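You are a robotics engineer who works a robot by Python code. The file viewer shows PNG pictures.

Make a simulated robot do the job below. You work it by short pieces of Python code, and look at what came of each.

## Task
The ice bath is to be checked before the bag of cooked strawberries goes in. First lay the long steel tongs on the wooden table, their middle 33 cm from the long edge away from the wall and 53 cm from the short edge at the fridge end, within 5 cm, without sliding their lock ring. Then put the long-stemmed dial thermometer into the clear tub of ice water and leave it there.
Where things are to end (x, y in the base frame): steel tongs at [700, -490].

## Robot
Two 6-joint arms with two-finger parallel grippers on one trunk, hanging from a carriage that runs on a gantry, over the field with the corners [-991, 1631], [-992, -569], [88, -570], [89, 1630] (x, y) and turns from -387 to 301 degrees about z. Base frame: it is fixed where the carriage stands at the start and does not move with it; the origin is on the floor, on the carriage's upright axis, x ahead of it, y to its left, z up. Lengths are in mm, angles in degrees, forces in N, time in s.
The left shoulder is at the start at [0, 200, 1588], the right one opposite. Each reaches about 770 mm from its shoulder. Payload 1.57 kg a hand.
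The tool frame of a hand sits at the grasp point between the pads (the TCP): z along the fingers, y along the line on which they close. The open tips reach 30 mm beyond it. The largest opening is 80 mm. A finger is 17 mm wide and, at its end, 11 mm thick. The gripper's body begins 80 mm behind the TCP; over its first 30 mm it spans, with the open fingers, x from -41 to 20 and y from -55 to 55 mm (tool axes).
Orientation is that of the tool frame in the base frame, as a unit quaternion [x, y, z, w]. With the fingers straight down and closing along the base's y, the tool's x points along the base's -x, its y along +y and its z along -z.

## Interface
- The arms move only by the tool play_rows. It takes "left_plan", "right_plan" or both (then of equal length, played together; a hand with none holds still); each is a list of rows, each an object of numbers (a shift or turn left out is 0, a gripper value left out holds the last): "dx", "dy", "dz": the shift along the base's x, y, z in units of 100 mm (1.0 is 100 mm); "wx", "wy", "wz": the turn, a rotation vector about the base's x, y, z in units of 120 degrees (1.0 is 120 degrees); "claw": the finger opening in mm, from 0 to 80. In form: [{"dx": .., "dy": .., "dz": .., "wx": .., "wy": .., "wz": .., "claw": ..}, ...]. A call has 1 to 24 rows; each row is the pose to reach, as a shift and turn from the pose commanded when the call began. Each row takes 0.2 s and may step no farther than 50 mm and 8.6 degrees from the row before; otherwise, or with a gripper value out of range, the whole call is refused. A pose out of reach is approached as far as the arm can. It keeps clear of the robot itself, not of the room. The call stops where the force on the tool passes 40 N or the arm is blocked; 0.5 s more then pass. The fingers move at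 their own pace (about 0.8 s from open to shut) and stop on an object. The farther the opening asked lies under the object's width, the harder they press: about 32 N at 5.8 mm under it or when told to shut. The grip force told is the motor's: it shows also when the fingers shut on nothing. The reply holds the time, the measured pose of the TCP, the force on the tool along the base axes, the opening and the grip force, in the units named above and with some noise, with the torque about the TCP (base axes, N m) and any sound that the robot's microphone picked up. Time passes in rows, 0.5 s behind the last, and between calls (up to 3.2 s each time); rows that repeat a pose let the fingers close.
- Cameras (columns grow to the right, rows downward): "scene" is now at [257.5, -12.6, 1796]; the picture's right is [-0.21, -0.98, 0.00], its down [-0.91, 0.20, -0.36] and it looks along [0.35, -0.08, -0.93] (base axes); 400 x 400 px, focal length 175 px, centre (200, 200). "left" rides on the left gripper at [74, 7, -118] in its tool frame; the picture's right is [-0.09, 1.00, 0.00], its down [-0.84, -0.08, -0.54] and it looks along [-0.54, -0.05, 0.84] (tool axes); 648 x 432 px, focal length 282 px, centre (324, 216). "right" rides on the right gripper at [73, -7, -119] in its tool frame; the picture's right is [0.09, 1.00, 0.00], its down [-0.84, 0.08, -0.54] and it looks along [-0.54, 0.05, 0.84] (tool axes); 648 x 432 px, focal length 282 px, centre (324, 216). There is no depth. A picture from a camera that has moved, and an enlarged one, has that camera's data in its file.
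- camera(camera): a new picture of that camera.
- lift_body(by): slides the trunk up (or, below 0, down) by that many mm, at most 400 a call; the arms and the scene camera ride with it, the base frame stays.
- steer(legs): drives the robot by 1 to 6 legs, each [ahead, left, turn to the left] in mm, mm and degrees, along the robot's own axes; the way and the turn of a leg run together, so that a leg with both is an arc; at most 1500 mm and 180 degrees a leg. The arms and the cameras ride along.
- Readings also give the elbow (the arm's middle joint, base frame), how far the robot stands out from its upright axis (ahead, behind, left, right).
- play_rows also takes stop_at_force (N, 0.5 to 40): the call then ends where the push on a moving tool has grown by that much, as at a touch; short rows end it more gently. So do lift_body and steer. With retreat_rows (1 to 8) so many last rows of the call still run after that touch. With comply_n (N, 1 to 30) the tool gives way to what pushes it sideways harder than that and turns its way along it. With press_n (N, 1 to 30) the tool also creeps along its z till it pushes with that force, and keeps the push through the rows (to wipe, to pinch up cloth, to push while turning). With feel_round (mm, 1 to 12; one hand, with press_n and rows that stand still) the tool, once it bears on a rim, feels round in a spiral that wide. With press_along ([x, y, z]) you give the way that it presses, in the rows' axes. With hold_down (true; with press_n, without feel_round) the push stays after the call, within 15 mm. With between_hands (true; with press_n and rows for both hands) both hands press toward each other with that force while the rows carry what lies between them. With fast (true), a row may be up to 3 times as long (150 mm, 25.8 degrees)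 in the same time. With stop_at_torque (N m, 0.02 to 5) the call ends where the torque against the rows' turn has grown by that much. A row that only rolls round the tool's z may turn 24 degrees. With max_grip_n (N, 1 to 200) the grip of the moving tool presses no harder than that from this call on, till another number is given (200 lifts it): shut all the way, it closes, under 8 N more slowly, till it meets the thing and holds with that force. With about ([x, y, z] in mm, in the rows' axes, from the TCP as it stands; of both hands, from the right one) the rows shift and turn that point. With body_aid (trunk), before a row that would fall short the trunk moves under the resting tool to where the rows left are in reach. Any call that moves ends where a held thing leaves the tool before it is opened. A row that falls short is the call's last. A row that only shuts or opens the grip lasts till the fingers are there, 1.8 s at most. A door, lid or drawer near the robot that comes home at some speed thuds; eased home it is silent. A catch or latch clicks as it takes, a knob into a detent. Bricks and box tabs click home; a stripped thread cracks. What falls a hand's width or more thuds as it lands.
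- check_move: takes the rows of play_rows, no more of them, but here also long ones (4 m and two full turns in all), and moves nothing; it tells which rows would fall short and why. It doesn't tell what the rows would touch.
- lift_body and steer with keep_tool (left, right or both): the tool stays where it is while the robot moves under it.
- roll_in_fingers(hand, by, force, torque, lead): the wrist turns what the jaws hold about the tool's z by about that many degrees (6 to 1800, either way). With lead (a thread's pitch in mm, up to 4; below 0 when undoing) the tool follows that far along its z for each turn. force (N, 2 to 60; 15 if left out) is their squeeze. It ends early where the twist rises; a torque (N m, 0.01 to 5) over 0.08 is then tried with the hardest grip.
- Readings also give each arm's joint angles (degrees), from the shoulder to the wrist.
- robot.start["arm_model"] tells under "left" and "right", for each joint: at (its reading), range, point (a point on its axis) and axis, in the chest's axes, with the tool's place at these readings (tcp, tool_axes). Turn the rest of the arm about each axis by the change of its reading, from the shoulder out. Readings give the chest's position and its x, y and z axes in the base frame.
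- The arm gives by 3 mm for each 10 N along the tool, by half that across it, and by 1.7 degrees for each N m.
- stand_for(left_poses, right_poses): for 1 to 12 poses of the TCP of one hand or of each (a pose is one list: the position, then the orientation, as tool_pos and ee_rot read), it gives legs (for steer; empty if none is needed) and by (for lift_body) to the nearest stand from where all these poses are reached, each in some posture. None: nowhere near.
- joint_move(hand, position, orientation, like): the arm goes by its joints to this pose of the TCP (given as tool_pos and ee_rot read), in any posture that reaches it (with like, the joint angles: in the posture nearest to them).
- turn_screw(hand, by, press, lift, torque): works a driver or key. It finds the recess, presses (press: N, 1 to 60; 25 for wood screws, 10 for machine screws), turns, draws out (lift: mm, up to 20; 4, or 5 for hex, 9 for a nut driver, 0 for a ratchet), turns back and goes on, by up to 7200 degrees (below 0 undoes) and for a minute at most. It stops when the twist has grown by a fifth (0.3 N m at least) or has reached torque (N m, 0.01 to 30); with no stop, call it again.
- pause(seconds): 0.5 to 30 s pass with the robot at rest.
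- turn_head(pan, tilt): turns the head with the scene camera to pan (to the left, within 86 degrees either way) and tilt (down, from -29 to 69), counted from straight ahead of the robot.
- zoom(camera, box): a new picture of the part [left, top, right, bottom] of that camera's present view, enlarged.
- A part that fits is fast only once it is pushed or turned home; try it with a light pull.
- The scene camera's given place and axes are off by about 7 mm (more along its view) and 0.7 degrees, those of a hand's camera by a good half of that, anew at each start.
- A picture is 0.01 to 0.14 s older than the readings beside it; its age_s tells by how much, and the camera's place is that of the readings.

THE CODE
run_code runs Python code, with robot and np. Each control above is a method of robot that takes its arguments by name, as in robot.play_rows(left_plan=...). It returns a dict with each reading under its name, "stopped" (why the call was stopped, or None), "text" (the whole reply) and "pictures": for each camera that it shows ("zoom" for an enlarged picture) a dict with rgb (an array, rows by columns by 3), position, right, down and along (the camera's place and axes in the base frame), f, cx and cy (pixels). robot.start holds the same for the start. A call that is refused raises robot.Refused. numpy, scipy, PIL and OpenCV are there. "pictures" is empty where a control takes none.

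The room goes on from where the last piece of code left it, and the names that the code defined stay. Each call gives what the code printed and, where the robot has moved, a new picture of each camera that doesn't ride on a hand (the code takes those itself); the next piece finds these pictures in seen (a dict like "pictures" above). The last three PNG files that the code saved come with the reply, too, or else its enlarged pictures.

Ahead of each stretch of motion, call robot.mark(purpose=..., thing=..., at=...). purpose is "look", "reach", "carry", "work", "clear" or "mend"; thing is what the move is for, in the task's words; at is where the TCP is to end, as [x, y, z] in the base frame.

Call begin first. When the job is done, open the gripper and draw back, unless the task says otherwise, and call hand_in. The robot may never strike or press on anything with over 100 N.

Request:
begin()

```text
The code runs in /workdir/runs/start0.
clock: 0.0
left_tool_pos: [336.5, -10.9, 1000.3]
left_ee_rot: [0.0, 1.0, 0.0, -0.001]
left_force: [-0.8, 0.9, -0.9]
left_moment: [-0.02, 0.04, -0.01]
left_opening: 80.0
left_grasp_force: 0.1
left_joint angles: [-32.0, 46.5, 0.0, 2.3, 0.0, -48.9, 32.0]
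left_elbow: [205.4, 70.4, 1402.6]
right_tool_pos: [330.2, -430.2, 1000.6]
right_ee_rot: [0.001, 1.0, -0.001, 0.0]
right_force: [0.0, 0.7, -0.4]
right_moment: [0.0, -0.03, 0.04]
right_opening: 80.1
right_grasp_force: 0.0
right_joint angles: [35.0, 42.4, 0.0, 12.6, 0.0, -55.0, -35.0]
right_elbow: [186.6, -330.1, 1387.7]
trunk travel left (down, up): [-588.0, 48.0]
robot x, y, heading: [-1.9, -0.9, -0.2]
stands out: [389.0, 94.0, 287.0, 486.0]
chest position: [0.1, -0.6, 1588.7]
chest axes: [[1.0, 0.0, 0.0], [0.0, 1.0, 0.0], [0.0, 0.0, 1.0]]
head pan, tilt: [-12.4, 68.8]
at 0 s; pictures: scene
```

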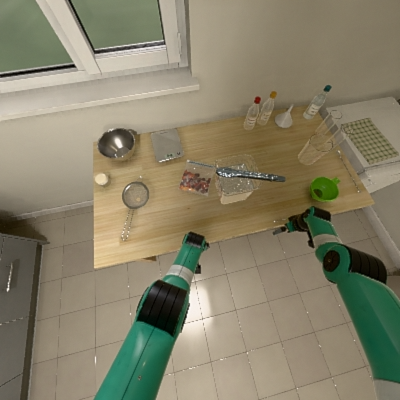

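```python
print(robot.start.keys())
print(robot.start['text'])
print(robot.start['arm_model'])
from PIL import Image
import cv2
def save(p,name):
    Image.fromarray(np.asarray(p['rgb']).astype(np.uint8)).save(name)
def info(p):
    return {k:v for k,v in p.items() if k!='rgb'}
p=robot.start['pictures']['scene']; print(info(p))
z=robot.zoom(camera='scene',box=[170,130,300,230]); z1=z['pictures']['zoom']; print(info(z1), z1['rgb'].shape); save(z1,'z1.png')
l=robot.camera(camera='left')['pictures']['left']; save(l,'l.png'); print(info(l))
r=robot.camera(camera='right')['pictures']['right']; save(r,'r.png'); print(info(r))
```

```text
dict_keys(['stopped', 'text', 'clock', 'left_tool_pos', 'left_ee_rot', 'left_force', 'left_moment', 'left_opening', 'left_grasp_force', 'left_joint angles', 'left_elbow', 'right_tool_pos', 'right_ee_rot', 'right_force', 'right_moment', 'right_opening', 'right_grasp_force', 'right_joint angles', 'right_elbow', 'trunk travel left (down, up)', 'robot x, y, heading', 'stands out', 'chest position', 'chest axes', 'head pan, tilt', 'pictures', 'arm_model'])
clock: 0.0
left_tool_pos: [336.5, -10.9, 1000.3]
left_ee_rot: [0.0, 1.0, 0.0, -0.001]
left_force: [-0.8, 0.9, -0.9]
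left_moment: [-0.02, 0.04, -0.01]
left_opening: 80.0
left_grasp_force: 0.1
left_joint angles: [-32.0, 46.5, 0.0, 2.3, 0.0, -48.9, 32.0]
left_elbow: [205.4, 70.4, 1402.6]
right_tool_pos: [330.2, -430.2, 1000.6]
right_ee_rot: [0.001, 1.0, -0.001, 0.0]
right_force: [0.0, 0.7, -0.4]
right_moment: [0.0, -0.03, 0.04]
right_opening: 80.1
right_grasp_force: 0.0
right_joint angles: [35.0, 42.4, 0.0, 12.6, 0.0, -55.0, -35.0]
right_elbow: [186.6, -330.1, 1387.7]
trunk travel left (down, up): [-588.0, 48.0]
robot x, y, heading: [-1.9, -0.9, -0.2]
stands out: [389.0, 94.0, 287.0, 486.0]
chest position: [0.1, -0.6, 1588.7]
chest axes: [[1.0, 0.0, 0.0], [0.0, 1.0, 0.0], [0.0, 0.0, 1.0]]
head pan, tilt: [-12.4, 68.8]
{'left': {'at': [-31.99, 46.5, 0.0, 2.29, 0.0, -48.92, 31.99], 'range': [[-107.0, 107.0], [-66.0, 124.0], [0.0, 0.0], [2.0, 147.0], [-164.0, 164.0], [-55.0, 115.0], [-172.0, 172.0]], 'point': [[0.0, 199.6, 95.2], [0.0, 199.6, 0.0], [55.9, 164.7, -62.5], [205.9, 71.0, -184.2], [235.2, 52.7, -259.0], [337.2, -11.0, -364.3], [337.1, -11.0, -434.3]], 'axis': [[0.0, 0.0, 1.0], [-0.5298, -0.8481, 0.0], [0.0, 0.0, 0.0], [-0.5298, -0.8481, 0.0], [-0.638, 0.3985, 0.6588], [-0.5298, -0.8481, 0.0], [0.002, -0.0013, 1.0]], 'slides': [False, False, False, False, False, False, False], 'tcp': [336.7, -10.8, -589.3], 'tool_axes': [[-1.0, 0.0, 0.002], [0.0001, 1.0, 0.0013], [-0.002, 0.0013, -1.0]]}, 'right': {'at': [35.02, 42.4, 0.0, 12.61, 0.0, -55.0, -35.03], 'range': [[-107.0, 107.0], [-66.0, 124.0], [0.0, 0.0], [2.0, 147.0], [-164.0, 164.0], [-55.0, 115.0], [-172.0, 172.0]], 'point': [[0.0, -199.6, 95.2], [0.0, -199.6, 0.0], [50.2, -234.7, -67.1], [187.5, -331.0, -201.1], [222.2, -355.3, -271.6], [329.5, -430.5, -363.3], [329.5, -430.5, -433.3]], 'axis': [[0.0, 0.0, -1.0], [-0.5739, -0.8189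, 0.0], [0.0, 0.0, 0.0], [-0.5739, -0.8189, 0.0], [0.6709, -0.4702, -0.5735], [-0.5739, -0.8189, 0.0], [0.0001, -0.0001, -1.0]], 'slides': [False, False, False, False, False, False, False], 'tcp': [329.5, -430.5, -588.3], 'tool_axes': [[-1.0, -0.0001, -0.0001], [-0.0001, 1.0, -0.0001], [0.0001, -0.0001, -1.0]]}}
{'position': array([ 257.5,  -12.6, 1796. ]), 'right': array([-0.2149, -0.9766,  0.    ]), 'down': array([-0.9103,  0.2003, -0.3624]), 'along': array([ 0.3539, -0.0779, -0.932 ]), 'f': 174.7, 'cx': 200.0, 'cy': 200.0, 'age_s': 0.039}
{'position': array([ 257.5,  -12.6, 1796. ]), 'right': array([-0.2149, -0.9766,  0.    ]), 'down': array([-0.9103,  0.2003, -0.3624]), 'along': array([ 0.3539, -0.0779, -0.932 ]), 'f': 537.5, 'cx': 92.3, 'cy': 261.5, 'age_s': 0.039} (400, 400, 3)
{'position': array([ 262.7,   -4.1, 1118.3]), 'right': array([9.250e-02, 9.957e-01, 9.000e-04]), 'down': array([ 0.8374, -0.0782,  0.541 ]), 'along': array([ 0.5388, -0.0493, -0.841 ]), 'f': 282.5, 'cx': 324.0, 'cy': 216.0, 'age_s': 0.03}
{'position': array([ 257.3, -437.4, 1118.6]), 'right': array([-0.0922,  0.9957, -0.    ]), 'down': array([0.8375, 0.0775, 0.541 ]), 'along': array([ 0.5387,  0.0499, -0.8411]), 'f': 282.5, 'cx': 324.0, 'cy': 216.0, 'age_s': 0.032}
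at 0 s; pictures: z1.png, l.png, r.png
```

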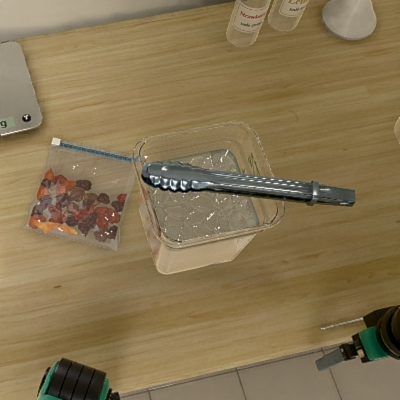

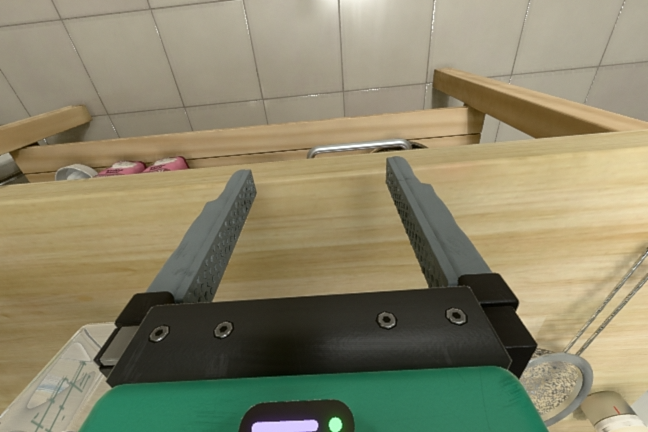

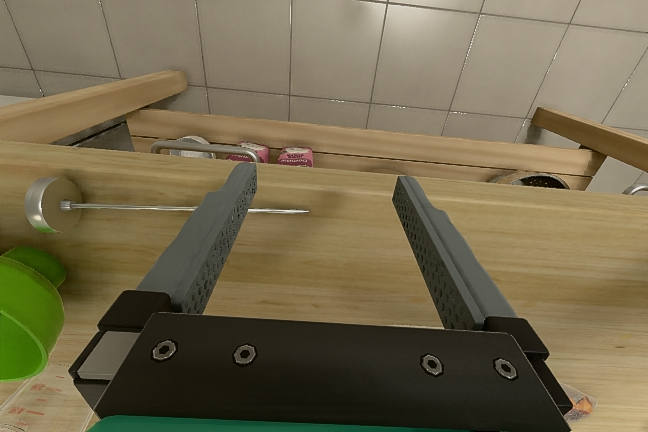

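```python
S0=robot.start['pictures']['scene']; L0=l; R0=r
def zoom(cam,box,name=None,scale=1):
    z=robot.zoom(camera=cam,box=box)['pictures']['zoom']
    if name:
        im=Image.fromarray(np.asarray(z['rgb']).astype(np.uint8))
        if scale!=1: im=im.resize((int(im.width*scale),int(im.height*scale)),Image.LANCZOS)
        im.save(name)
    return z
za=zoom('scene',[80,60,400,380],'za.png',2.5)
zb=zoom('scene',[210,140,290,220],'zb.png',2.5)
zc=zoom('scene',[260,130,380,250],'zc.png',2.5)
print(info(za),info(zb),info(zc))
```

```text
{'position': array([ 257.5,  -12.6, 1796. ]), 'right': array([-0.2149, -0.9766,  0.    ]), 'down': array([-0.9103,  0.2003, -0.3624]), 'along': array([ 0.3539, -0.0779, -0.932 ]), 'f': 218.4, 'cx': 150.0, 'cy': 175.0, 'age_s': 0.039} {'position': array([ 257.5,  -12.6, 1796. ]), 'right': array([-0.2149, -0.9766,  0.    ]), 'down': array([-0.9103,  0.2003, -0.3624]), 'along': array([ 0.3539, -0.0779, -0.932 ]), 'f': 873.5, 'cx': -50.0, 'cy': 300.0, 'age_s': 0.039} {'position': array([ 257.5,  -12.6, 1796. ]), 'right': array([-0.2149, -0.9766,  0.    ]), 'down': array([-0.9103,  0.2003, -0.3624]), 'along': array([ 0.3539, -0.0779, -0.932 ]), 'f': 582.3, 'cx': -200.0, 'cy': 233.3, 'age_s': 0.039}
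at 0 s; pictures: za.png, zb.png, zc.png
```

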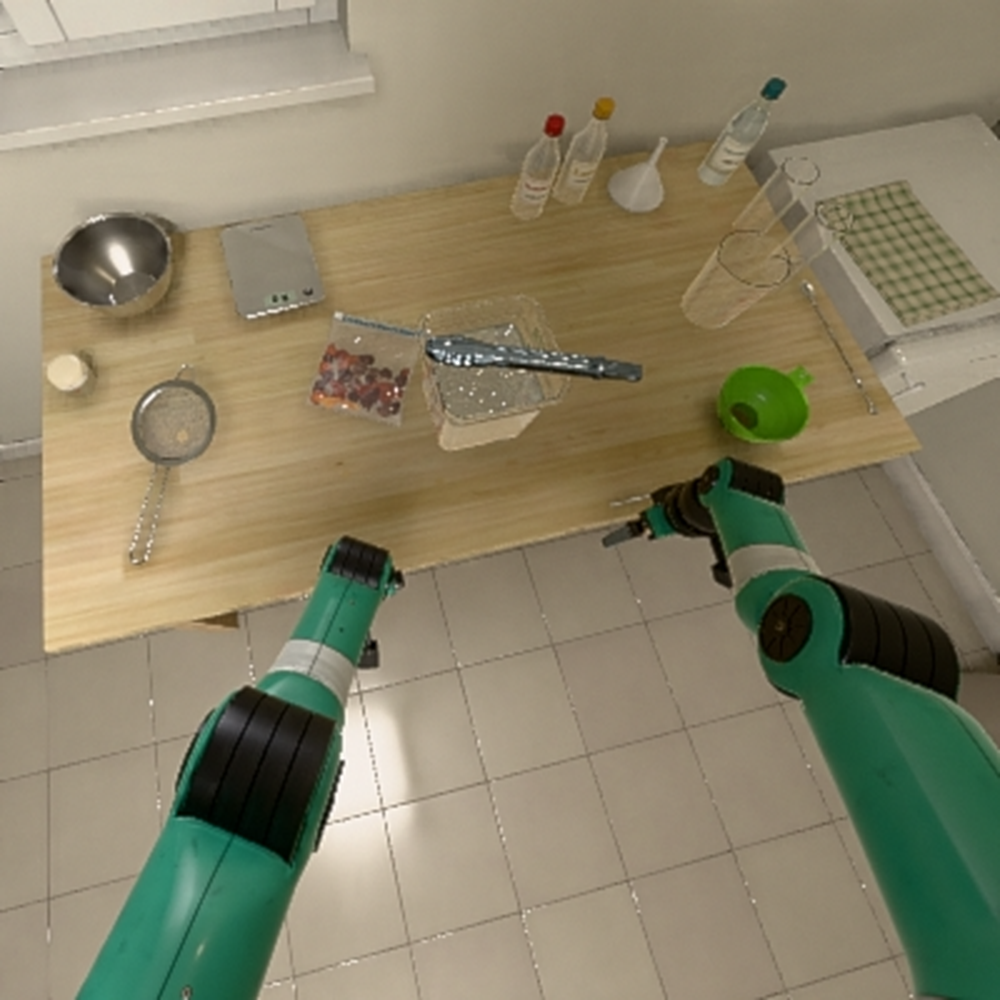

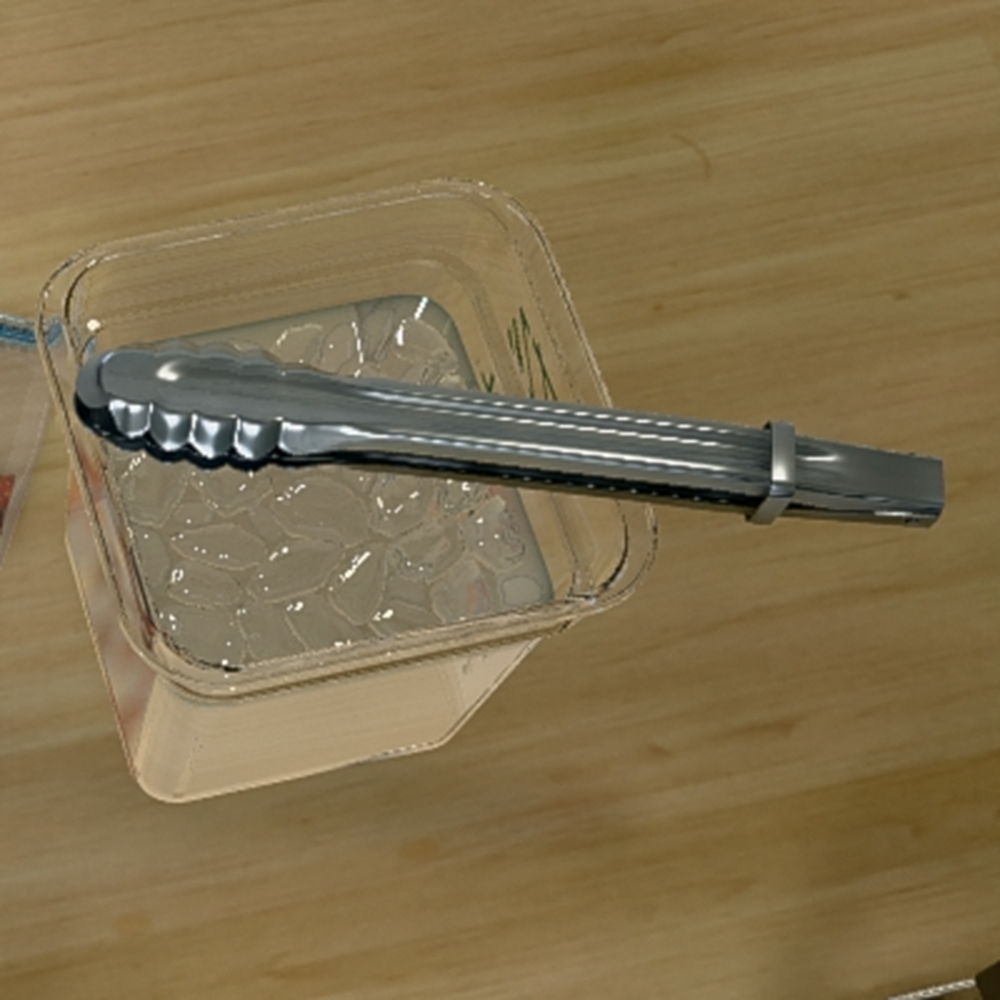

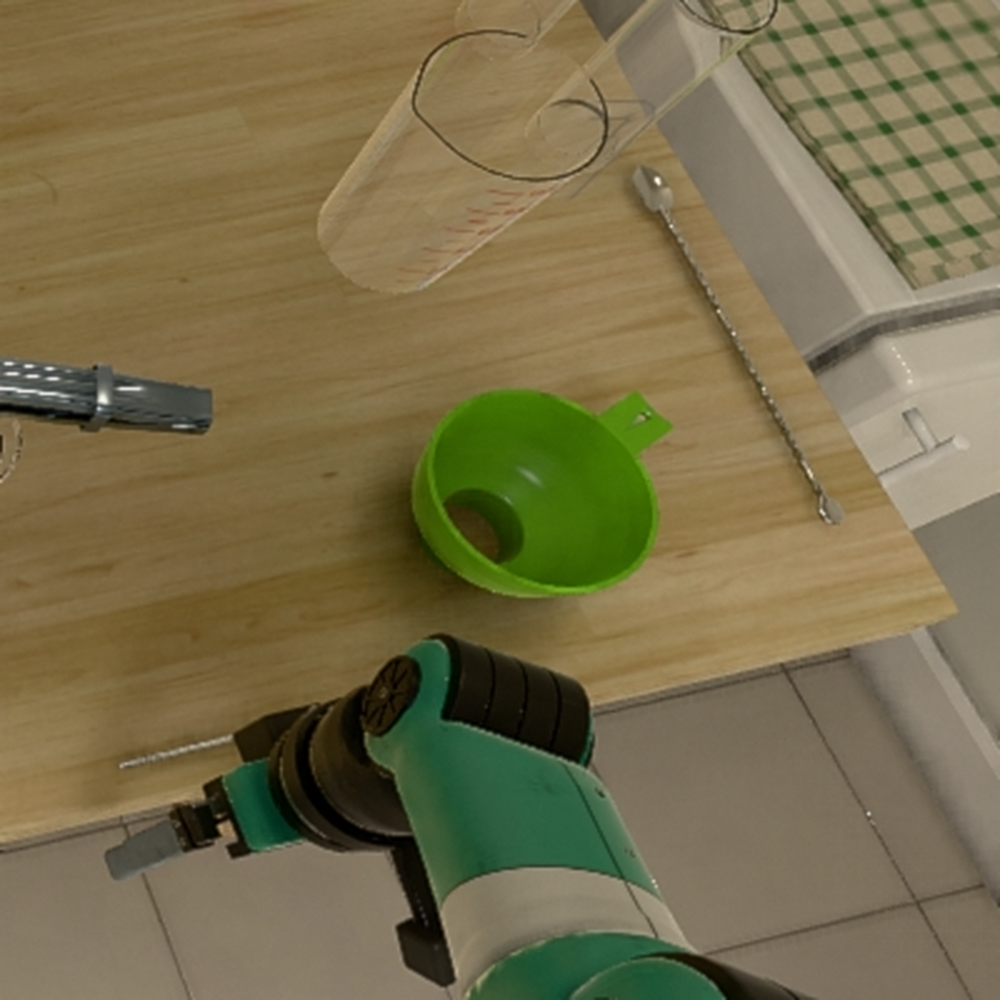

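```python
def ray(p,u,v):
    d=np.array(p['along'])+np.array(p['right'])*(u-p['cx'])/p['f']+np.array(p['down'])*(v-p['cy'])/p['f']
    return np.array(p['position'],float), d/np.linalg.norm(d)
def onz(p,u,v,z):
    o,d=ray(p,u,v); return o+d*(z-o[2])/d[2]
def proj(p,X):
    q=np.array(X,float)-p['position']; z=q@p['along']
    return np.array([p['cx']+p['f']*(q@p['right'])/z,p['cy']+p['f']*(q@p['down'])/z])
def tri(*obs):
    A=np.zeros((3,3));b=np.zeros(3);rs=[]
    for p,u,v in obs:
        o,d=ray(p,u,v);M=np.eye(3)-np.outer(d,d);A+=M;b+=M@o;rs.append((o,M))
    X=np.linalg.solve(A,b)
    return X,[round(float(np.linalg.norm(M@(X-o))),1) for o,M in rs]
np.set_printoptions(precision=1,suppress=True)
print('tip',tri((zc,120/2.5,767/2.5),(R0,309,212)))
for z in [800,850,860,880,900]:
    print(z)
    print(' table corners',[onz(za,u/2.5,v/2.5,z) for u,v in [(46,651),(918,447),(41,258),(735,139)]])
    print(' L edge',[onz(L0,u,v,z) for u,v in [(0,187),(324,158),(647,130)]])
    print(' R edge',[onz(R0,u,v,z) for u,v in [(0,142),(324,168),(647,196)]])
rz1=zoom('right',[10,150,190,270],'rz1.png',2)
rz2=zoom('right',[170,150,350,270],'rz2.png',2)
lz1=zoom('left',[0,300,198,432],'lz1.png',2)
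print(info(rz1),rz1['rgb'].shape)
```

```text
tip (array([ 391.4, -438.8,  905.5]), [0.6, 0.6])
800
 table corners [array([375.7, 533.7, 800. ]), array([  389.5, -1122.5,   800. ]), array([1218.9,  543.3,  800. ]), array([ 1220.9, -1140.8,   800. ])]
 L edge [array([ 385.7, -423.7,  800. ]), array([385.4, -15.2, 800. ]), array([386.1, 348.5, 800. ])]
 R edge [array([ 395.1, -798. ,  800. ]), array([ 392.7, -424.9,  800. ]), array([392.8,  -8.9, 800. ])]
850
 table corners [array([369.8, 506.2, 850. ]), array([  382.9, -1066.8,   850. ]), array([1170.6,  515.4,  850. ]), array([ 1172.6, -1084.2,   850. ])]
 L edge [array([ 366.3, -357.8,  850. ]), array([366.1, -13.5, 850. ]), array([366.8, 293.1, 850. ])]
 R edge [array([ 373.5, -741.4,  850. ]), array([ 371.4, -426.8,  850. ]), array([371.5, -76.1, 850. ])]
860
 table corners [array([368.6, 500.8, 860. ]), array([  381.5, -1055.7,   860. ]), array([1161. ,  509.8,  860. ]), array([ 1162.9, -1072.9,   860. ])]
 L edge [array([ 362.5, -344.6,  860. ]), array([362.2, -13.1, 860. ]), array([362.9, 282. , 860. ])]
 R edge [array([ 369.1, -730.1,  860. ]), array([ 367.2, -427.2,  860. ]), array([367.3, -89.6, 860. ])]
880
 table corners [array([366.2, 489.8, 880. ]), array([  378.9, -1033.4,   880. ]), array([1141.7,  498.6,  880. ]), array([ 1143.5, -1050.2,   880. ])]
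 L edge [array([ 354.8, -318.2,  880. ]), array([354.5, -12.4, 880. ]), array([355.1, 259.9, 880. ])]
 R edge [array([ 360.5, -707.5,  880. ]), array([ 358.7, -428. ,  880. ]), array([ 358.8, -116.5,  880. ])]
900
 table corners [array([363.8, 478.8, 900. ]), array([  376.2, -1011.1,   900. ]), array([1122.4,  487.5,  900. ]), array([ 1124.2, -1027.6,   900. ])]
 L edge [array([ 347. , -291.9,  900. ]), array([346.8, -11.7, 900. ]), array([347.4, 237.7, 900. ])]
 R edge [array([ 351.8, -684.8,  900. ]), array([ 350.2, -428.8,  900. ]), array([ 350.3, -143.4,  900. ])]
{'position': array([ 257.3, -437.4, 1118.6]), 'right': array([-0.1,  1. , -0. ]), 'down': array([0.8, 0.1, 0.5]), 'along': array([ 0.5,  0. , -0.8]), 'f': 1016.9, 'cx': 1130.4, 'cy': 237.6, 'age_s': 0.032} (432, 648, 3)
at 0 s; pictures: rz1.png, rz2.png, lz1.png
```

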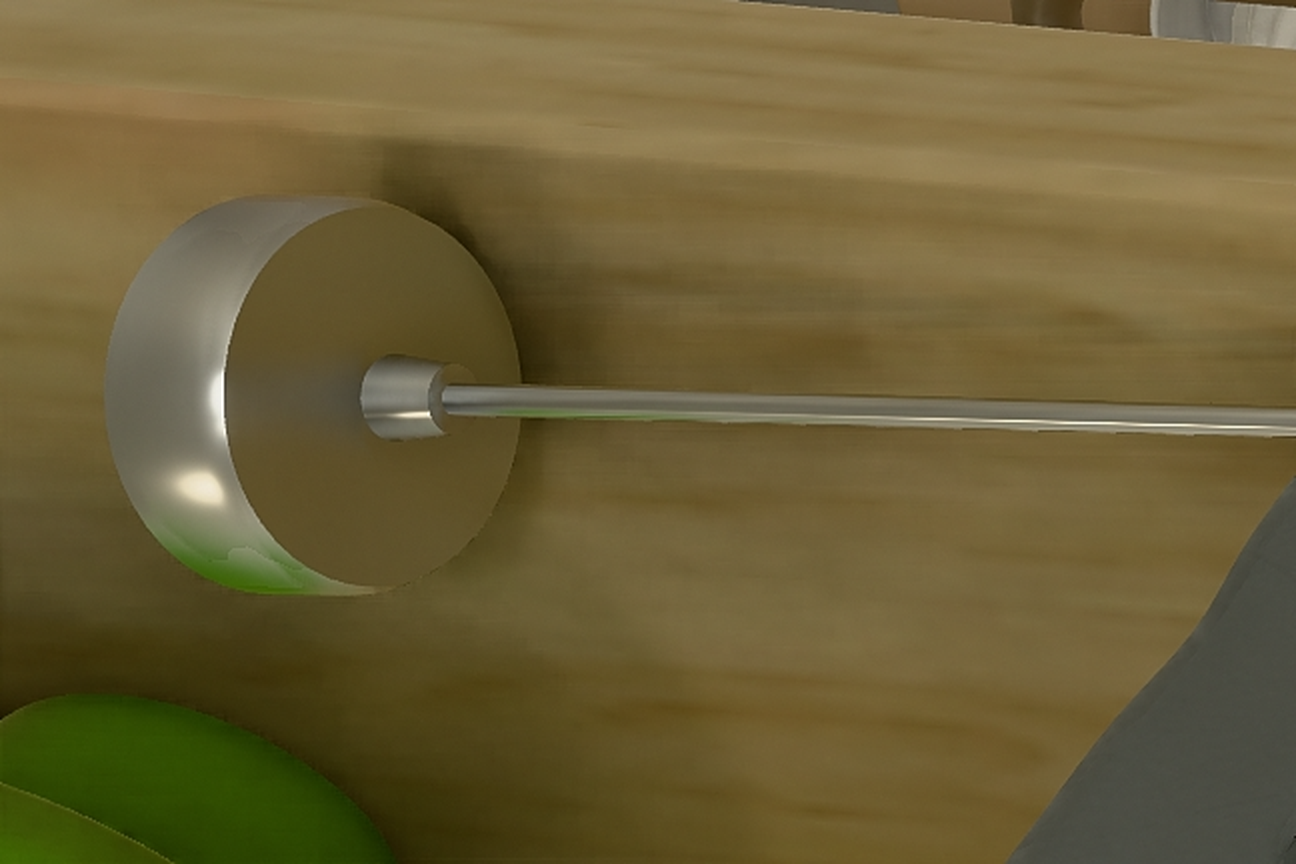

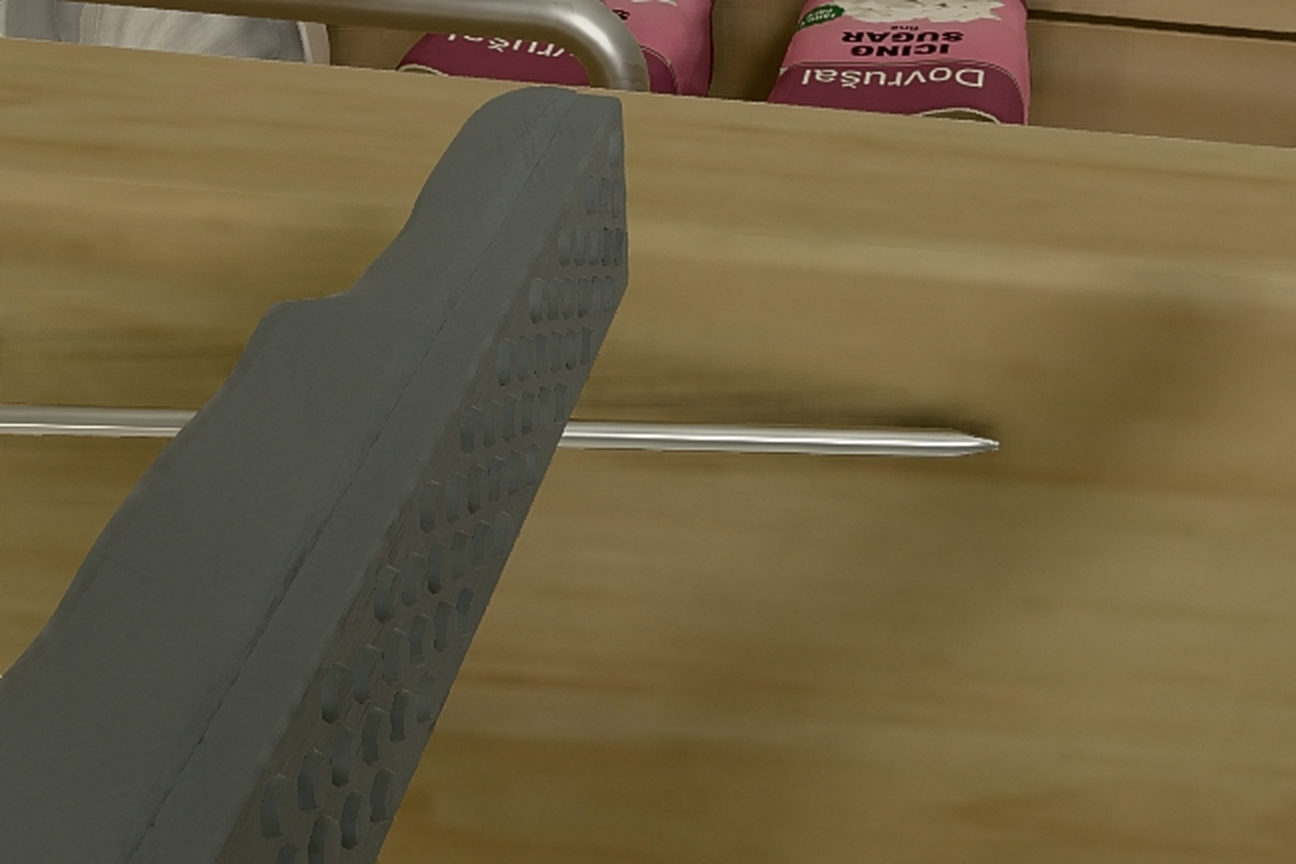

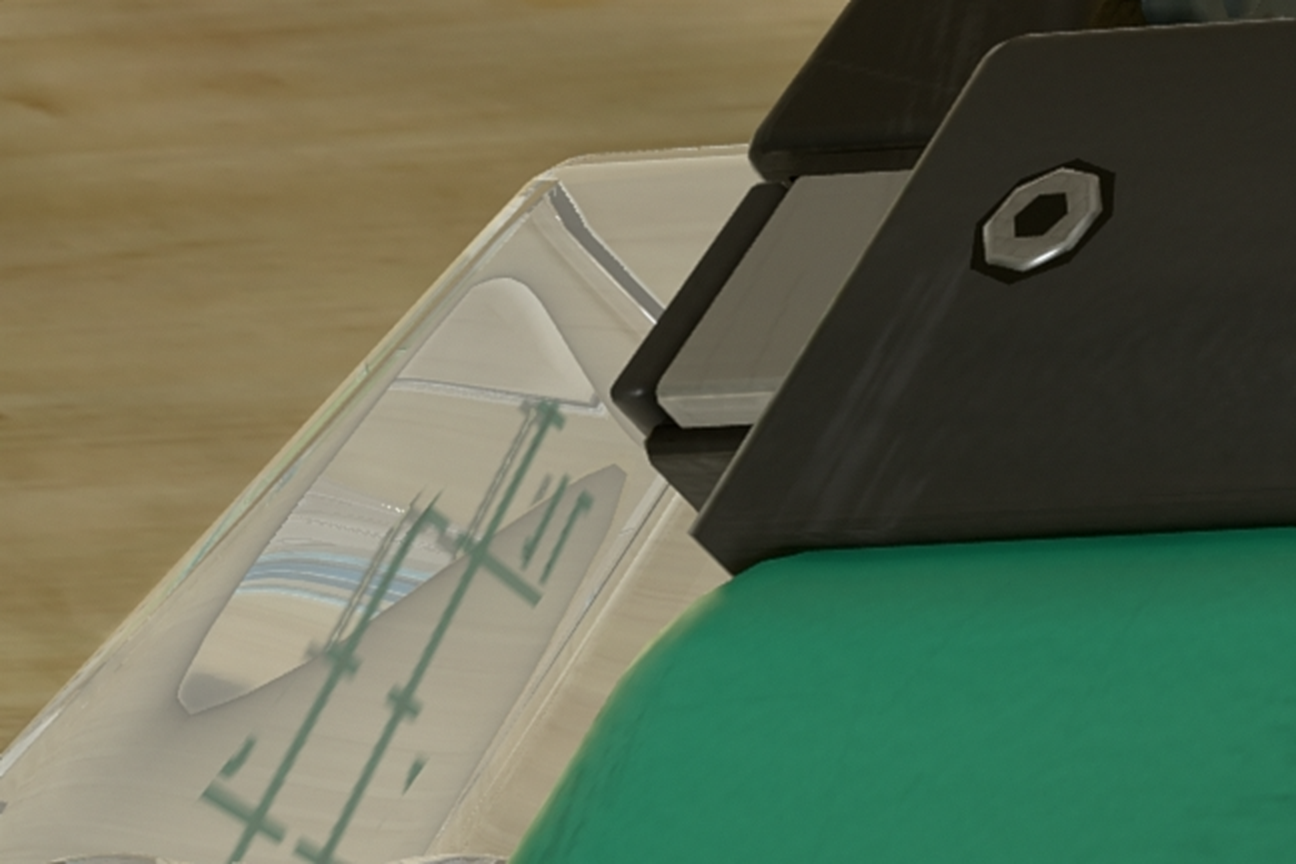

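```python
print('R top edge',[onz(rz1,u/2,v/2,900) for u,v in [(0,80),(1296,180)]],[onz(rz2,u/2,v/2,900) for u,v in [(700,232),(1296,280)]])
print('tub bottom near edge',[onz(zb,u/2.5,v/2.5,900) for u,v in [(135,780),(175,802),(430,750),(455,735)]])
print('L tub bottom',[onz(lz1,u/2,v/2,900) for u,v in [(745,146),(575,158),(535,180)]])
for z in [1040,1060,1080,1090,1100,1120]:
    print(z,'rim near',[onz(zb,u/2.5,v/2.5,z) for u,v in [(240,700),(590,615)]],'far',[onz(zb,u/2.5,v/2.5,z) for u,v in [(110,240),(430,181)]])
    print('   left',[onz(zb,u/2.5,v/2.5,z) for u,v in [(38,330),(125,630)]],'right',[onz(zb,u/2.5,v/2.5,z) for u,v in [(545,240),(650,495)]])
    a=onz(zb,78/2.5,385/2.5,z+15);b=onz(zb,943/2.5,485/2.5,z+15)
    print('   tongs',a,b,np.linalg.norm(a-b),'ring',onz(zb,780/2.5,460/2.5,z+25))
tip=onz(rz2,998/2,444/2,902);print('tip',tip)
for z in [920,922,925]:
    print('dial back centre',onz(rz1,380/2,397/2,z),'hub',onz(rz1,447/2,399/2,z),'sides',onz(rz1,372/2,203/2,z),onz(rz1,375/2,588/2,z))
print('dial bottom',onz(rz1,521/2,400/2,900),'top',onz(rz1,226/2,400/2,944),onz(rz1,106/2,400/2,946))
```

```text
R top edge [array([ 367.8, -685.1,  900. ]), array([ 366.9, -540.5,  900. ])] [array([ 367.6, -475.9,  900. ]), array([ 367.4, -404.6,  900. ])]
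tub bottom near edge [array([ 559.5, -195.7,  900. ]), array([ 545.8, -210.1,  900. ]), array([ 545.2, -326.1,  900. ]), array([ 549.6, -339. ,  900. ])]
L tub bottom [array([ 531.3, -284.5,  900. ]), array([ 531.7, -317.7,  900. ]), array([ 537.2, -328.7,  900. ])]
1040 rim near [array([ 534.8, -213.7, 1040. ]), array([ 539.9, -353.4, 1040. ])] far [array([ 742.3, -217.6, 1040. ]), array([ 741.7, -354.1, 1040. ])]
   left [array([ 707.2, -178.6, 1040. ]), array([ 571.9, -179. , 1040. ])] right [array([ 704.1, -391.2, 1040. ]), array([ 583.7, -393.2, 1040. ])]
   tongs [ 670.8 -184.5 1055. ] [ 557.3 -496.4 1055. ] 331.9476486509496 ring [ 576.5 -433.8 1065. ]
1060 rim near [array([ 527.5, -208.4, 1060. ]), array([ 532.5, -344.4, 1060. ])] far [array([ 729.5, -212.2, 1060. ]), array([ 728.9, -345. , 1060. ])]
   left [array([ 695.3, -174.2, 1060. ]), array([ 563.6, -174.6, 1060. ])] right [array([ 692.3, -381.1, 1060. ]), array([ 575.1, -383.1, 1060. ])]
   tongs [ 659.7 -179.9 1075. ] [ 549.2 -483.4 1075. ] 322.98819794512093 ring [ 567.8 -422.2 1085. ]
1080 rim near [array([ 520.1, -203.1, 1080. ]), array([ 525. , -335.4, 1080. ])] far [array([ 716.6, -206.8, 1080. ]), array([ 716.1, -336. , 1080. ])]
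   left [array([ 683.4, -169.8, 1080. ]), array([ 555.3, -170.2, 1080. ])] right [array([ 680.5, -371.1, 1080. ]), array([ 566.5, -373. , 1080. ])]
   tongs [ 648.5 -175.2 1095. ] [ 541.1 -470.3 1095. ] 314.02874723929233 ring [ 559.1 -410.7 1105. ]
1090 rim near [array([ 516.5, -200.4, 1090. ]), array([ 521.3, -330.9, 1090. ])] far [array([ 710.2, -204. , 1090. ]), array([ 709.7, -331.5, 1090. ])]
   left [array([ 677.5, -167.6, 1090. ]), array([ 551.1, -168. , 1090. ])] right [array([ 674.6, -366.1, 1090. ]), array([ 562.2, -368. , 1090. ])]
   tongs [ 642.9 -172.9 1105. ] [ 537.1 -463.8 1105. ] 309.549021886378 ring [ 554.7 -404.9 1115. ]
1100 rim near [array([ 512.8, -197.7, 1100. ]), array([ 517.5, -326.4, 1100. ])] far [array([ 703.8, -201.3, 1100. ]), array([ 703.3, -327. , 1100. ])]
   left [array([ 671.5, -165.4, 1100. ]), array([ 547. , -165.8, 1100. ])] right [array([ 668.6, -361.1, 1100. ]), array([ 557.8, -363. , 1100. ])]
   tongs [ 637.4 -170.6 1115. ] [ 533.  -457.3 1115. ] 305.06929653346367 ring [ 550.3 -399.2 1125. ]
1120 rim near [array([ 505.5, -192.4, 1120. ]), array([ 510. , -317.3, 1120. ])] far [array([ 691. , -195.9, 1120. ]), array([ 690.5, -317.9, 1120. ])]
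   left [array([ 659.6, -161. , 1120. ]), array([ 538.6, -161.4, 1120. ])] right [array([ 656.8, -351.1, 1120. ]), array([ 549.2, -352.9, 1120. ])]
   tongs [ 626.2 -165.9 1135. ] [ 524.9 -444.2 1135. ] 296.10984582763507 ring [ 541.6 -387.7 1145. ]
tip [ 392.7 -438.8  902. ]
dial back centre [ 393.7 -638.8  920. ] hub [ 393.2 -631.3  920. ] sides [ 368.7 -629.8  920. ] [ 421.5 -650.2  920. ]
dial back centre [ 392.3 -636.7  922. ] hub [ 391.9 -629.4  922. ] sides [ 367.5 -627.9  922. ] [ 419.9 -648.   922. ]
dial back centre [ 390.2 -633.7  925. ] hub [ 389.8 -626.4  925. ] sides [ 365.9 -625.   925. ] [ 417.4 -644.8  925. ]
dial bottom [ 406.2 -641.7  900. ] top [ 379.  -629.9  944. ] [ 378.7 -639.4  946. ]
at 0 s; pictures: none, as the robot has not moved
```

```python
zd=zoom('scene',[208,152,248,192],'zd.png',2.5)
ze=zoom('scene',[250,158,290,198],'ze.png',2.5)
zf=zoom('scene',[280,90,370,180],'zf.png',2.5)
from scipy.spatial.transform import Rotation as Rot
from scipy.optimize import least_squares
AM=robot.start['arm_model']
def fk(hand,q,pts=False):
    m=AM[hand];R=np.eye(3);t=np.zeros(3);P=[]
    for i in range(7):
        a=np.array(m['axis'][i]);p=np.array(m['point'][i]);P.append(R@p+t)
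        if np.linalg.norm(a)<.5: continue
        Ri=Rot.from_rotvec(a/np.linalg.norm(a)*np.radians(q[i]-m['at'][i])).as_matrix()
        t=R@(p-Ri@p)+t;R=R@Ri
    pos=R@np.array(m['tcp'])+t;Rt=R@np.array(m['tool_axes']).T
    return (pos,Rt,P) if pts else (pos,Rt)
def Rz(a): return Rot.from_euler('z',a,degrees=True).as_matrix()
idx=[0,1,3,4,5,6]
def ik(hand,pos,R,stand,q0):
    c=np.array([stand[0],stand[1],stand[3]]);Rc=Rz(stand[2])
    pl=Rc.T@(np.array(pos)-c);Rl=Rc.T@R
    rg=np.array(AM[hand]['range'])[idx]
    def f(x):
        q=np.zeros(7);q[idx]=x;p,Rt=fk(hand,q)
        return np.r_[p-pl,200*Rot.from_matrix(Rt@Rl.T).as_rotvec()]
    x0=np.clip(np.array(q0)[idx],rg[:,0]+.01,rg[:,1]-.01)
    s=least_squares(f,x0,bounds=(rg[:,0],rg[:,1]))
    q=np.zeros(7);q[idx]=s.x
    return q,round(float(np.linalg.norm(s.fun)),1)
def toolR(az,lean,over=False):
    h=np.array([np.cos(np.radians(az)),np.sin(np.radians(az)),0]);l=np.radians(lean)
    z=h*np.sin(l)+np.array([0,0,-np.cos(l)]);y=np.array([-h[1],h[0],0])
    if over:y=-y
    return np.c_[np.cross(y,z),y,z]
q0=robot.start['right_joint angles']
print(fk('right',q0))
for hd in [0,15,30,45,60,75]:
  for lean in [20,30]:
    print(hd,lean,'grasp',ik('right',[590,-318,1105],toolR(70,lean),[85,-565,hd,1630],q0),'pre',ik('right',[580,-350,1180],toolR(70,lean),[85,-565,hd,1630],q0),'place',ik('right',[700,-490,930],toolR(35,lean),[85,-565,hd,1440],q0))
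print('beaker',onz(zc,385/2.5,235/2.5,900),onz(zc,320/2.5,235/2.5,900),'funnel base',onz(zc,470/2.5,535/2.5,900),'funnel rim',onz(zc,430/2.5,470/2.5,985),onz(zc,545/2.5,492/2.5,985))
```

```text
(array([ 329.5, -430.3, -588.3]), array([[-1.,  0., -0.],
       [ 0.,  1.,  0.],
       [ 0.,  0., -1.]]))
0 20 grasp (array([-39.2,  52.4,   0. ,  14.4,  11.9, -34.8, -36.8]), 118.5) pre (array([-36.9,  58.6,   0. ,  14.4,  12.3, -45.8, -38.3]), 67.0) place (array([-23.1,  53.3,   0. ,  14.4,   4.9, -34.6, -14.4]), 106.7)
0 30 grasp (array([-38.1,  50.8,   0. ,  14.4,  21.1, -29.5, -44.4]), 108.2) pre (array([-35.2,  56.7,   0. ,  14.4,  21.5, -40.1, -45.8]), 53.8) place (array([-22.6,  51.6,   0. ,  14.4,   9.2, -27.6, -18.1]), 93.3)
15 20 grasp (array([-26.7,  51.3,   0. ,  14.4,  11.6, -36.9, -34.5]), 85.6) pre (array([-24.2,  58.1,   0. ,  14.4,  11.9, -49.9, -36. ]), 34.2) place (array([ -9.4,  52.3,   0. ,  14.4,   4.6, -37.6, -13.1]), 68.7)
15 30 grasp (array([-25.4,  49.4,   0. ,  14.4,  21.1, -30.8, -42.9]), 74.4) pre (array([-22.2,  56. ,   0. ,  14.4,  21.5, -43.6, -44.3]), 19.5) place (array([ -8.8,  50.2,   0. ,  14.4,   9. , -29.5, -17.1]), 54.1)
30 20 grasp (array([-13.2,  50.2,   0. ,  14.4,  11.6, -39.9, -33.4]), 49.9) pre (array([-10.5,  61. ,   0. ,   6.5,  12.6, -50.6, -36. ]), 0.0) place (array([  5.6,  51.2,   0. ,  14.4,   4.9, -41.4, -13.3]), 30.6)
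30 30 grasp (array([-11.5,  47.9,   0. ,  14.4,  22. , -33. , -43. ]), 37.7) pre (array([ -8.2,  46.3,   0. ,  32.9,  19.4, -55. , -39.8]), 12.7) place (array([  6.4,  48.7,   0. ,  14.4,  10. , -32.3, -18.2]), 14.7)
45 20 grasp (array([  1.7,  48.9,   0. ,  14.4,  12.2, -43.8, -33.8]), 13.6) pre (array([  4.6,  62.2,   0. ,   2. ,  13.3, -53.8, -37.2]), 33.9) place (array([ 22.3,  42.4,   0. ,  31.5,   5.1, -54.4, -14.6]), 0.0)
45 30 grasp (array([  4. ,  46.2,   0. ,  14.4,  24.2, -36.2, -45.6]), 0.6) pre (array([  8.2,  59.6,   0. ,   2. ,  26.1, -47.9, -50.5]), 50.3) place (array([ 23.3,  31. ,   0. ,  49.2,   8.5, -51.2, -17. ]), 0.0)
60 20 grasp (array([ 18.2,  37.6,   0. ,  34.2,  11.8, -55. , -33.7]), 16.4) pre (array([ 21.4,  59.5,   0. ,   2. ,  14.7, -55. , -40.3]), 69.0) place (array([ 41. ,  33.1,   0. ,  42.9,   6.9, -55. , -18.9]), 31.3)
60 30 grasp (array([ 20.5,  23.7,   0. ,  57.2,  18. , -55. , -37.5]), 4.3) pre (array([ 27.1,  58.2,   0. ,   2. ,  28.9, -55. , -56.3]), 82.7) place (array([ 42.4,  19.1,   0. ,  66.7,  10.4, -55. , -20.8]), 10.9)
75 20 grasp (array([ 36. ,  17. ,   0. ,  63.1,  12.1, -55. , -35. ]), 42.0) pre (array([ 40.8,  56.3,   0. ,   2. ,  17.3, -55. , -46.9]), 101.3) place (array([ 63. ,  46.7,   0. ,  16.9,  11.4, -55. , -29.8]), 55.1)
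75 30 grasp (array([ 39.1,  11.4,   0. ,  72.2,  19.4, -55. , -40.5]), 20.1) pre (array([ 47.7,  54.1,   0. ,   2. ,  33.9, -55. , -66.5]), 110.4) place (array([ 63.8,  10.8,   0. ,  76.3,  13.8, -55. , -27.9]), 21.4)
beaker [ 725.  -775.3  900. ] [ 735.1 -729.1  900. ] funnel base [ 492.1 -728.7  900. ] funnel rim [ 515.4 -656.3  985. ] [ 486.4 -718.5  985. ]
at 0 s; pictures: zd.png, ze.png, zf.png
```

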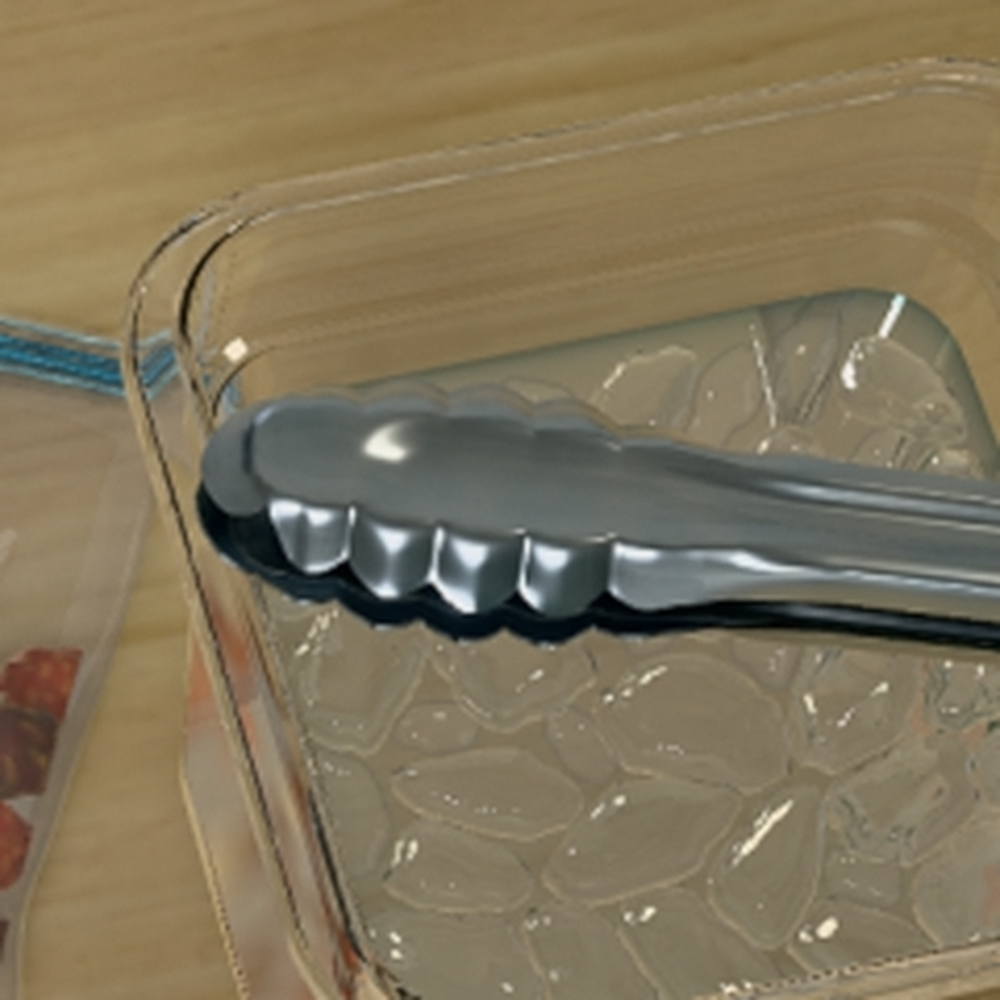

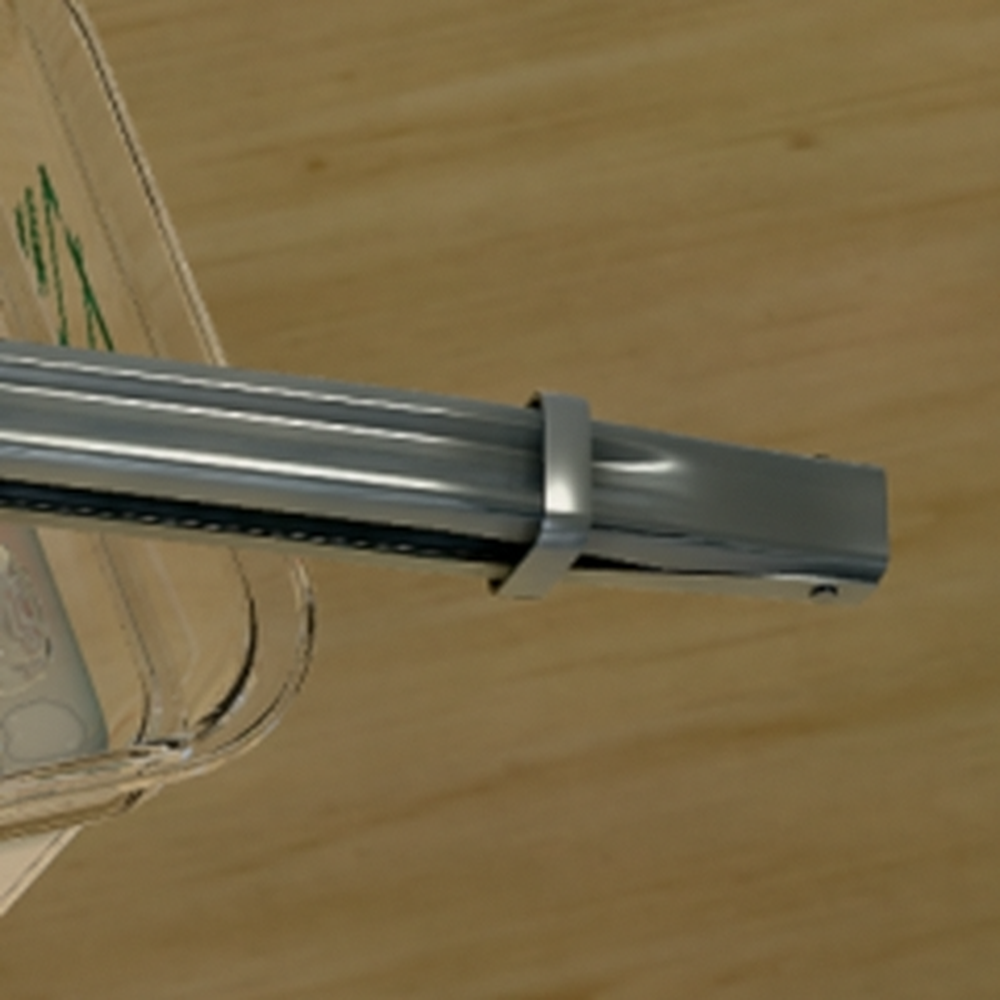

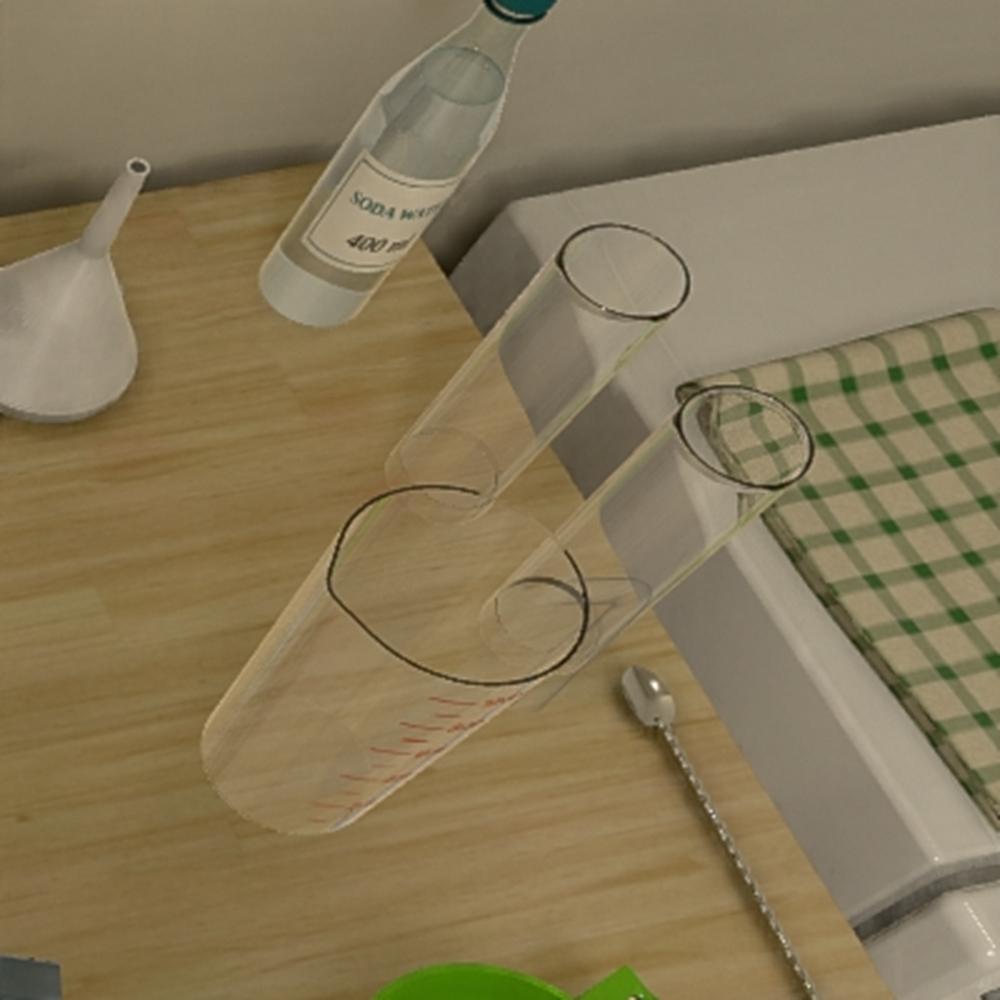

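```python
qs=[20,35,0,40,15,-50,-40]
for st in [(0,-560,60),(20,-560,60),(40,-560,60),(30,-560,55)]:
  print('stand',st)
  for T in [1560,1588,1615]:
    print(' T',T,'grasp',ik('right',[596,-318,1110],toolR(66,23),[*st,T],qs),'lift',ik('right',[600,-320,1160],toolR(64,33),[*st,T],qs),'over',ik('right',[700,-490,1150],toolR(40,32),[*st,T],qs))
  for T in [1360,1390,1420]:
    print('   place',T,ik('right',[696,-494,931],toolR(40,32),[*st,T],qs))
rz3=zoom('right',[0,230,240,390],'rz3.png',2)
```

```text
stand (0, -560, 60)
 T 1560 grasp (array([ 26.2,  56.5,   0. ,  15.1,  15.3, -55. , -39.5]), 12.0) lift (array([ 27.8,  35.1,   0. ,  55.7,  20.8, -55. , -37.2]), 49.1) over (array([ 48.8,  56.7,   0. ,  19.7,  20.5, -55. , -38.5]), 36.2)
 T 1588 grasp (array([ 26. ,  49.3,   0. ,  24.2,  14.7, -54.6, -38.5]), 0.0) lift (array([ 28.3,  38.9,   0. ,  46.5,  21.5, -55. , -39.5]), 31.5) over (array([ 47.9,  41.5,   0. ,  42.4,  18.2, -55. , -34.6]), 20.1)
 T 1615 grasp (array([ 25.8,  50.7,   0. ,  14.4,  16.3, -44.9, -41.1]), 9.9) lift (array([ 28.4,  38.2,   0. ,  45. ,  21.2, -55. , -40.1]), 13.8) over (array([ 47.9,  39.3,   0. ,  43.5,  17.7, -55. , -34.5]), 2.3)
   place 1360 (array([ 48.3,  40.1,   0. ,  45. ,  18.5, -55. , -34.7]), 29.5)
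   place 1390 (array([ 48.3,  38.6,   0. ,  44.8,  18.1, -55. , -34.9]), 9.7)
   place 1420 (array([ 48.3,  40. ,   0. ,  36.5,  19.4, -49.3, -37.5]), 0.0)
stand (20, -560, 60)
 T 1560 grasp (array([ 24.9,  61.9,   0. ,   2. ,  16.5, -49. , -40.7]), 20.9) lift (array([ 26. ,  26.5,   0. ,  68.7,  18.8, -55. , -33.5]), 55.0) over (array([ 46.7,  29.4,   0. ,  63.6,  16.7, -55. , -30.5]), 48.5)
 T 1588 grasp (array([ 24.7,  49. ,   0. ,  23.7,  14.6, -55. , -37.5]), 11.7) lift (array([ 26.3,  29.4,   0. ,  61.2,  19.4, -55. , -35.4]), 39.2) over (array([ 47. ,  32.3,   0. ,  56.1,  17.2, -55. , -32.1]), 31.7)
 T 1615 grasp (array([ 24.6,  46.2,   0. ,  23.6,  14.9, -50.7, -38.1]), 0.0) lift (array([ 26.7,  31.8,   0. ,  54.5,  19.9, -55. , -37.1]), 22.5) over (array([ 47.3,  33.8,   0. ,  51. ,  17.4, -55. , -33.3]), 14.2)
   place 1360 (array([ 47.2,  29.3,   0. ,  61.4,  17.1, -55. , -31.7]), 39.7)
   place 1390 (array([ 47.6,  31.9,   0. ,  54.2,  17.5, -55. , -33.3]), 21.0)
   place 1420 (array([ 47.8,  32.9,   0. ,  49.9,  17.6, -55. , -34.3]), 0.9)
stand (40, -560, 60)
 T 1560 grasp (array([ 23.6,  61.7,   0. ,   2. ,  16. , -50.5, -39.2]), 32.0) lift (array([ 24.2,  21. ,   0. ,  76.7,  17.4, -55. , -30.9]), 58.8) over (array([ 45.8,  22.1,   0. ,  74. ,  15.7, -55. , -28.5]), 54.7)
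 T 1588 grasp (array([ 23.4,  49.5,   0. ,  21.6,  14.6, -55. , -36.6]), 23.3) lift (array([ 24.5,  23.3,   0. ,  70. ,  17.9, -55. , -32.5]), 44.0) over (array([ 46.1,  24.7,   0. ,  67.1,  16.2, -55. , -30. ]), 39.3)
 T 1615 grasp (array([ 23.1,  40.9,   0. ,  33.4,  13.6, -55. , -35.1]), 7.3) lift (array([ 24.9,  25.8,   0. ,  63.3,  18.5, -55. , -34.2]), 28.5) over (array([ 46.4,  27.2,   0. ,  60.4,  16.6, -55. , -31.5]), 23.2)
   place 1360 (array([ 46.3,  22.2,   0. ,  71.5,  16.1, -55. , -29.7]), 46.2)
   place 1390 (array([ 46.7,  25. ,   0. ,  64.1,  16.6, -55. , -31.4]), 29.0)
   place 1420 (array([ 47. ,  27.4,   0. ,  57.3,  17.1, -55. , -32.9]), 10.2)
stand (30, -560, 55)
 T 1560 grasp (array([ 18.3,  56.7,   0. ,  14.5,  14.3, -55. , -36.3]), 17.8) lift (array([ 19.5,  29.9,   0. ,  64.2,  18.3, -55. , -32.4]), 50.8) over (array([ 39.9,  30.8,   0. ,  61.9,  15.7, -55. , -28.6]), 46.0)
 T 1588 grasp (array([ 18.1,  48.4,   0. ,  25.6,  13.6, -55. , -35.1]), 5.4) lift (array([ 19.9,  32.8,   0. ,  56.5,  18.8, -55. , -34.3]), 34.3) over (array([ 40.2,  33.5,   0. ,  54.7,  16.1, -55. , -30.1]), 28.9)
 T 1615 grasp (array([ 17.9,  50.5,   0. ,  14.4,  15.3, -44.9, -37.8]), 4.2) lift (array([ 20.1,  34.5,   0. ,  51. ,  19.1, -55. , -35.6]), 17.1) over (array([ 40.4,  34.5,   0. ,  50.3,  16.2, -55. , -31. ]), 11.3)
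   place 1360 (array([ 40.4,  30.5,   0. ,  60. ,  16. , -55. , -29.7]), 37.1)
   place 1390 (array([ 40.7,  32.8,   0. ,  53.3,  16.4, -55. , -31.1]), 18.2)
   place 1420 (array([ 40.8,  33.6,   0. ,  48.7,  16.6, -54.1, -32.2]), 0.0)
at 0 s; pictures: rz3.png
```

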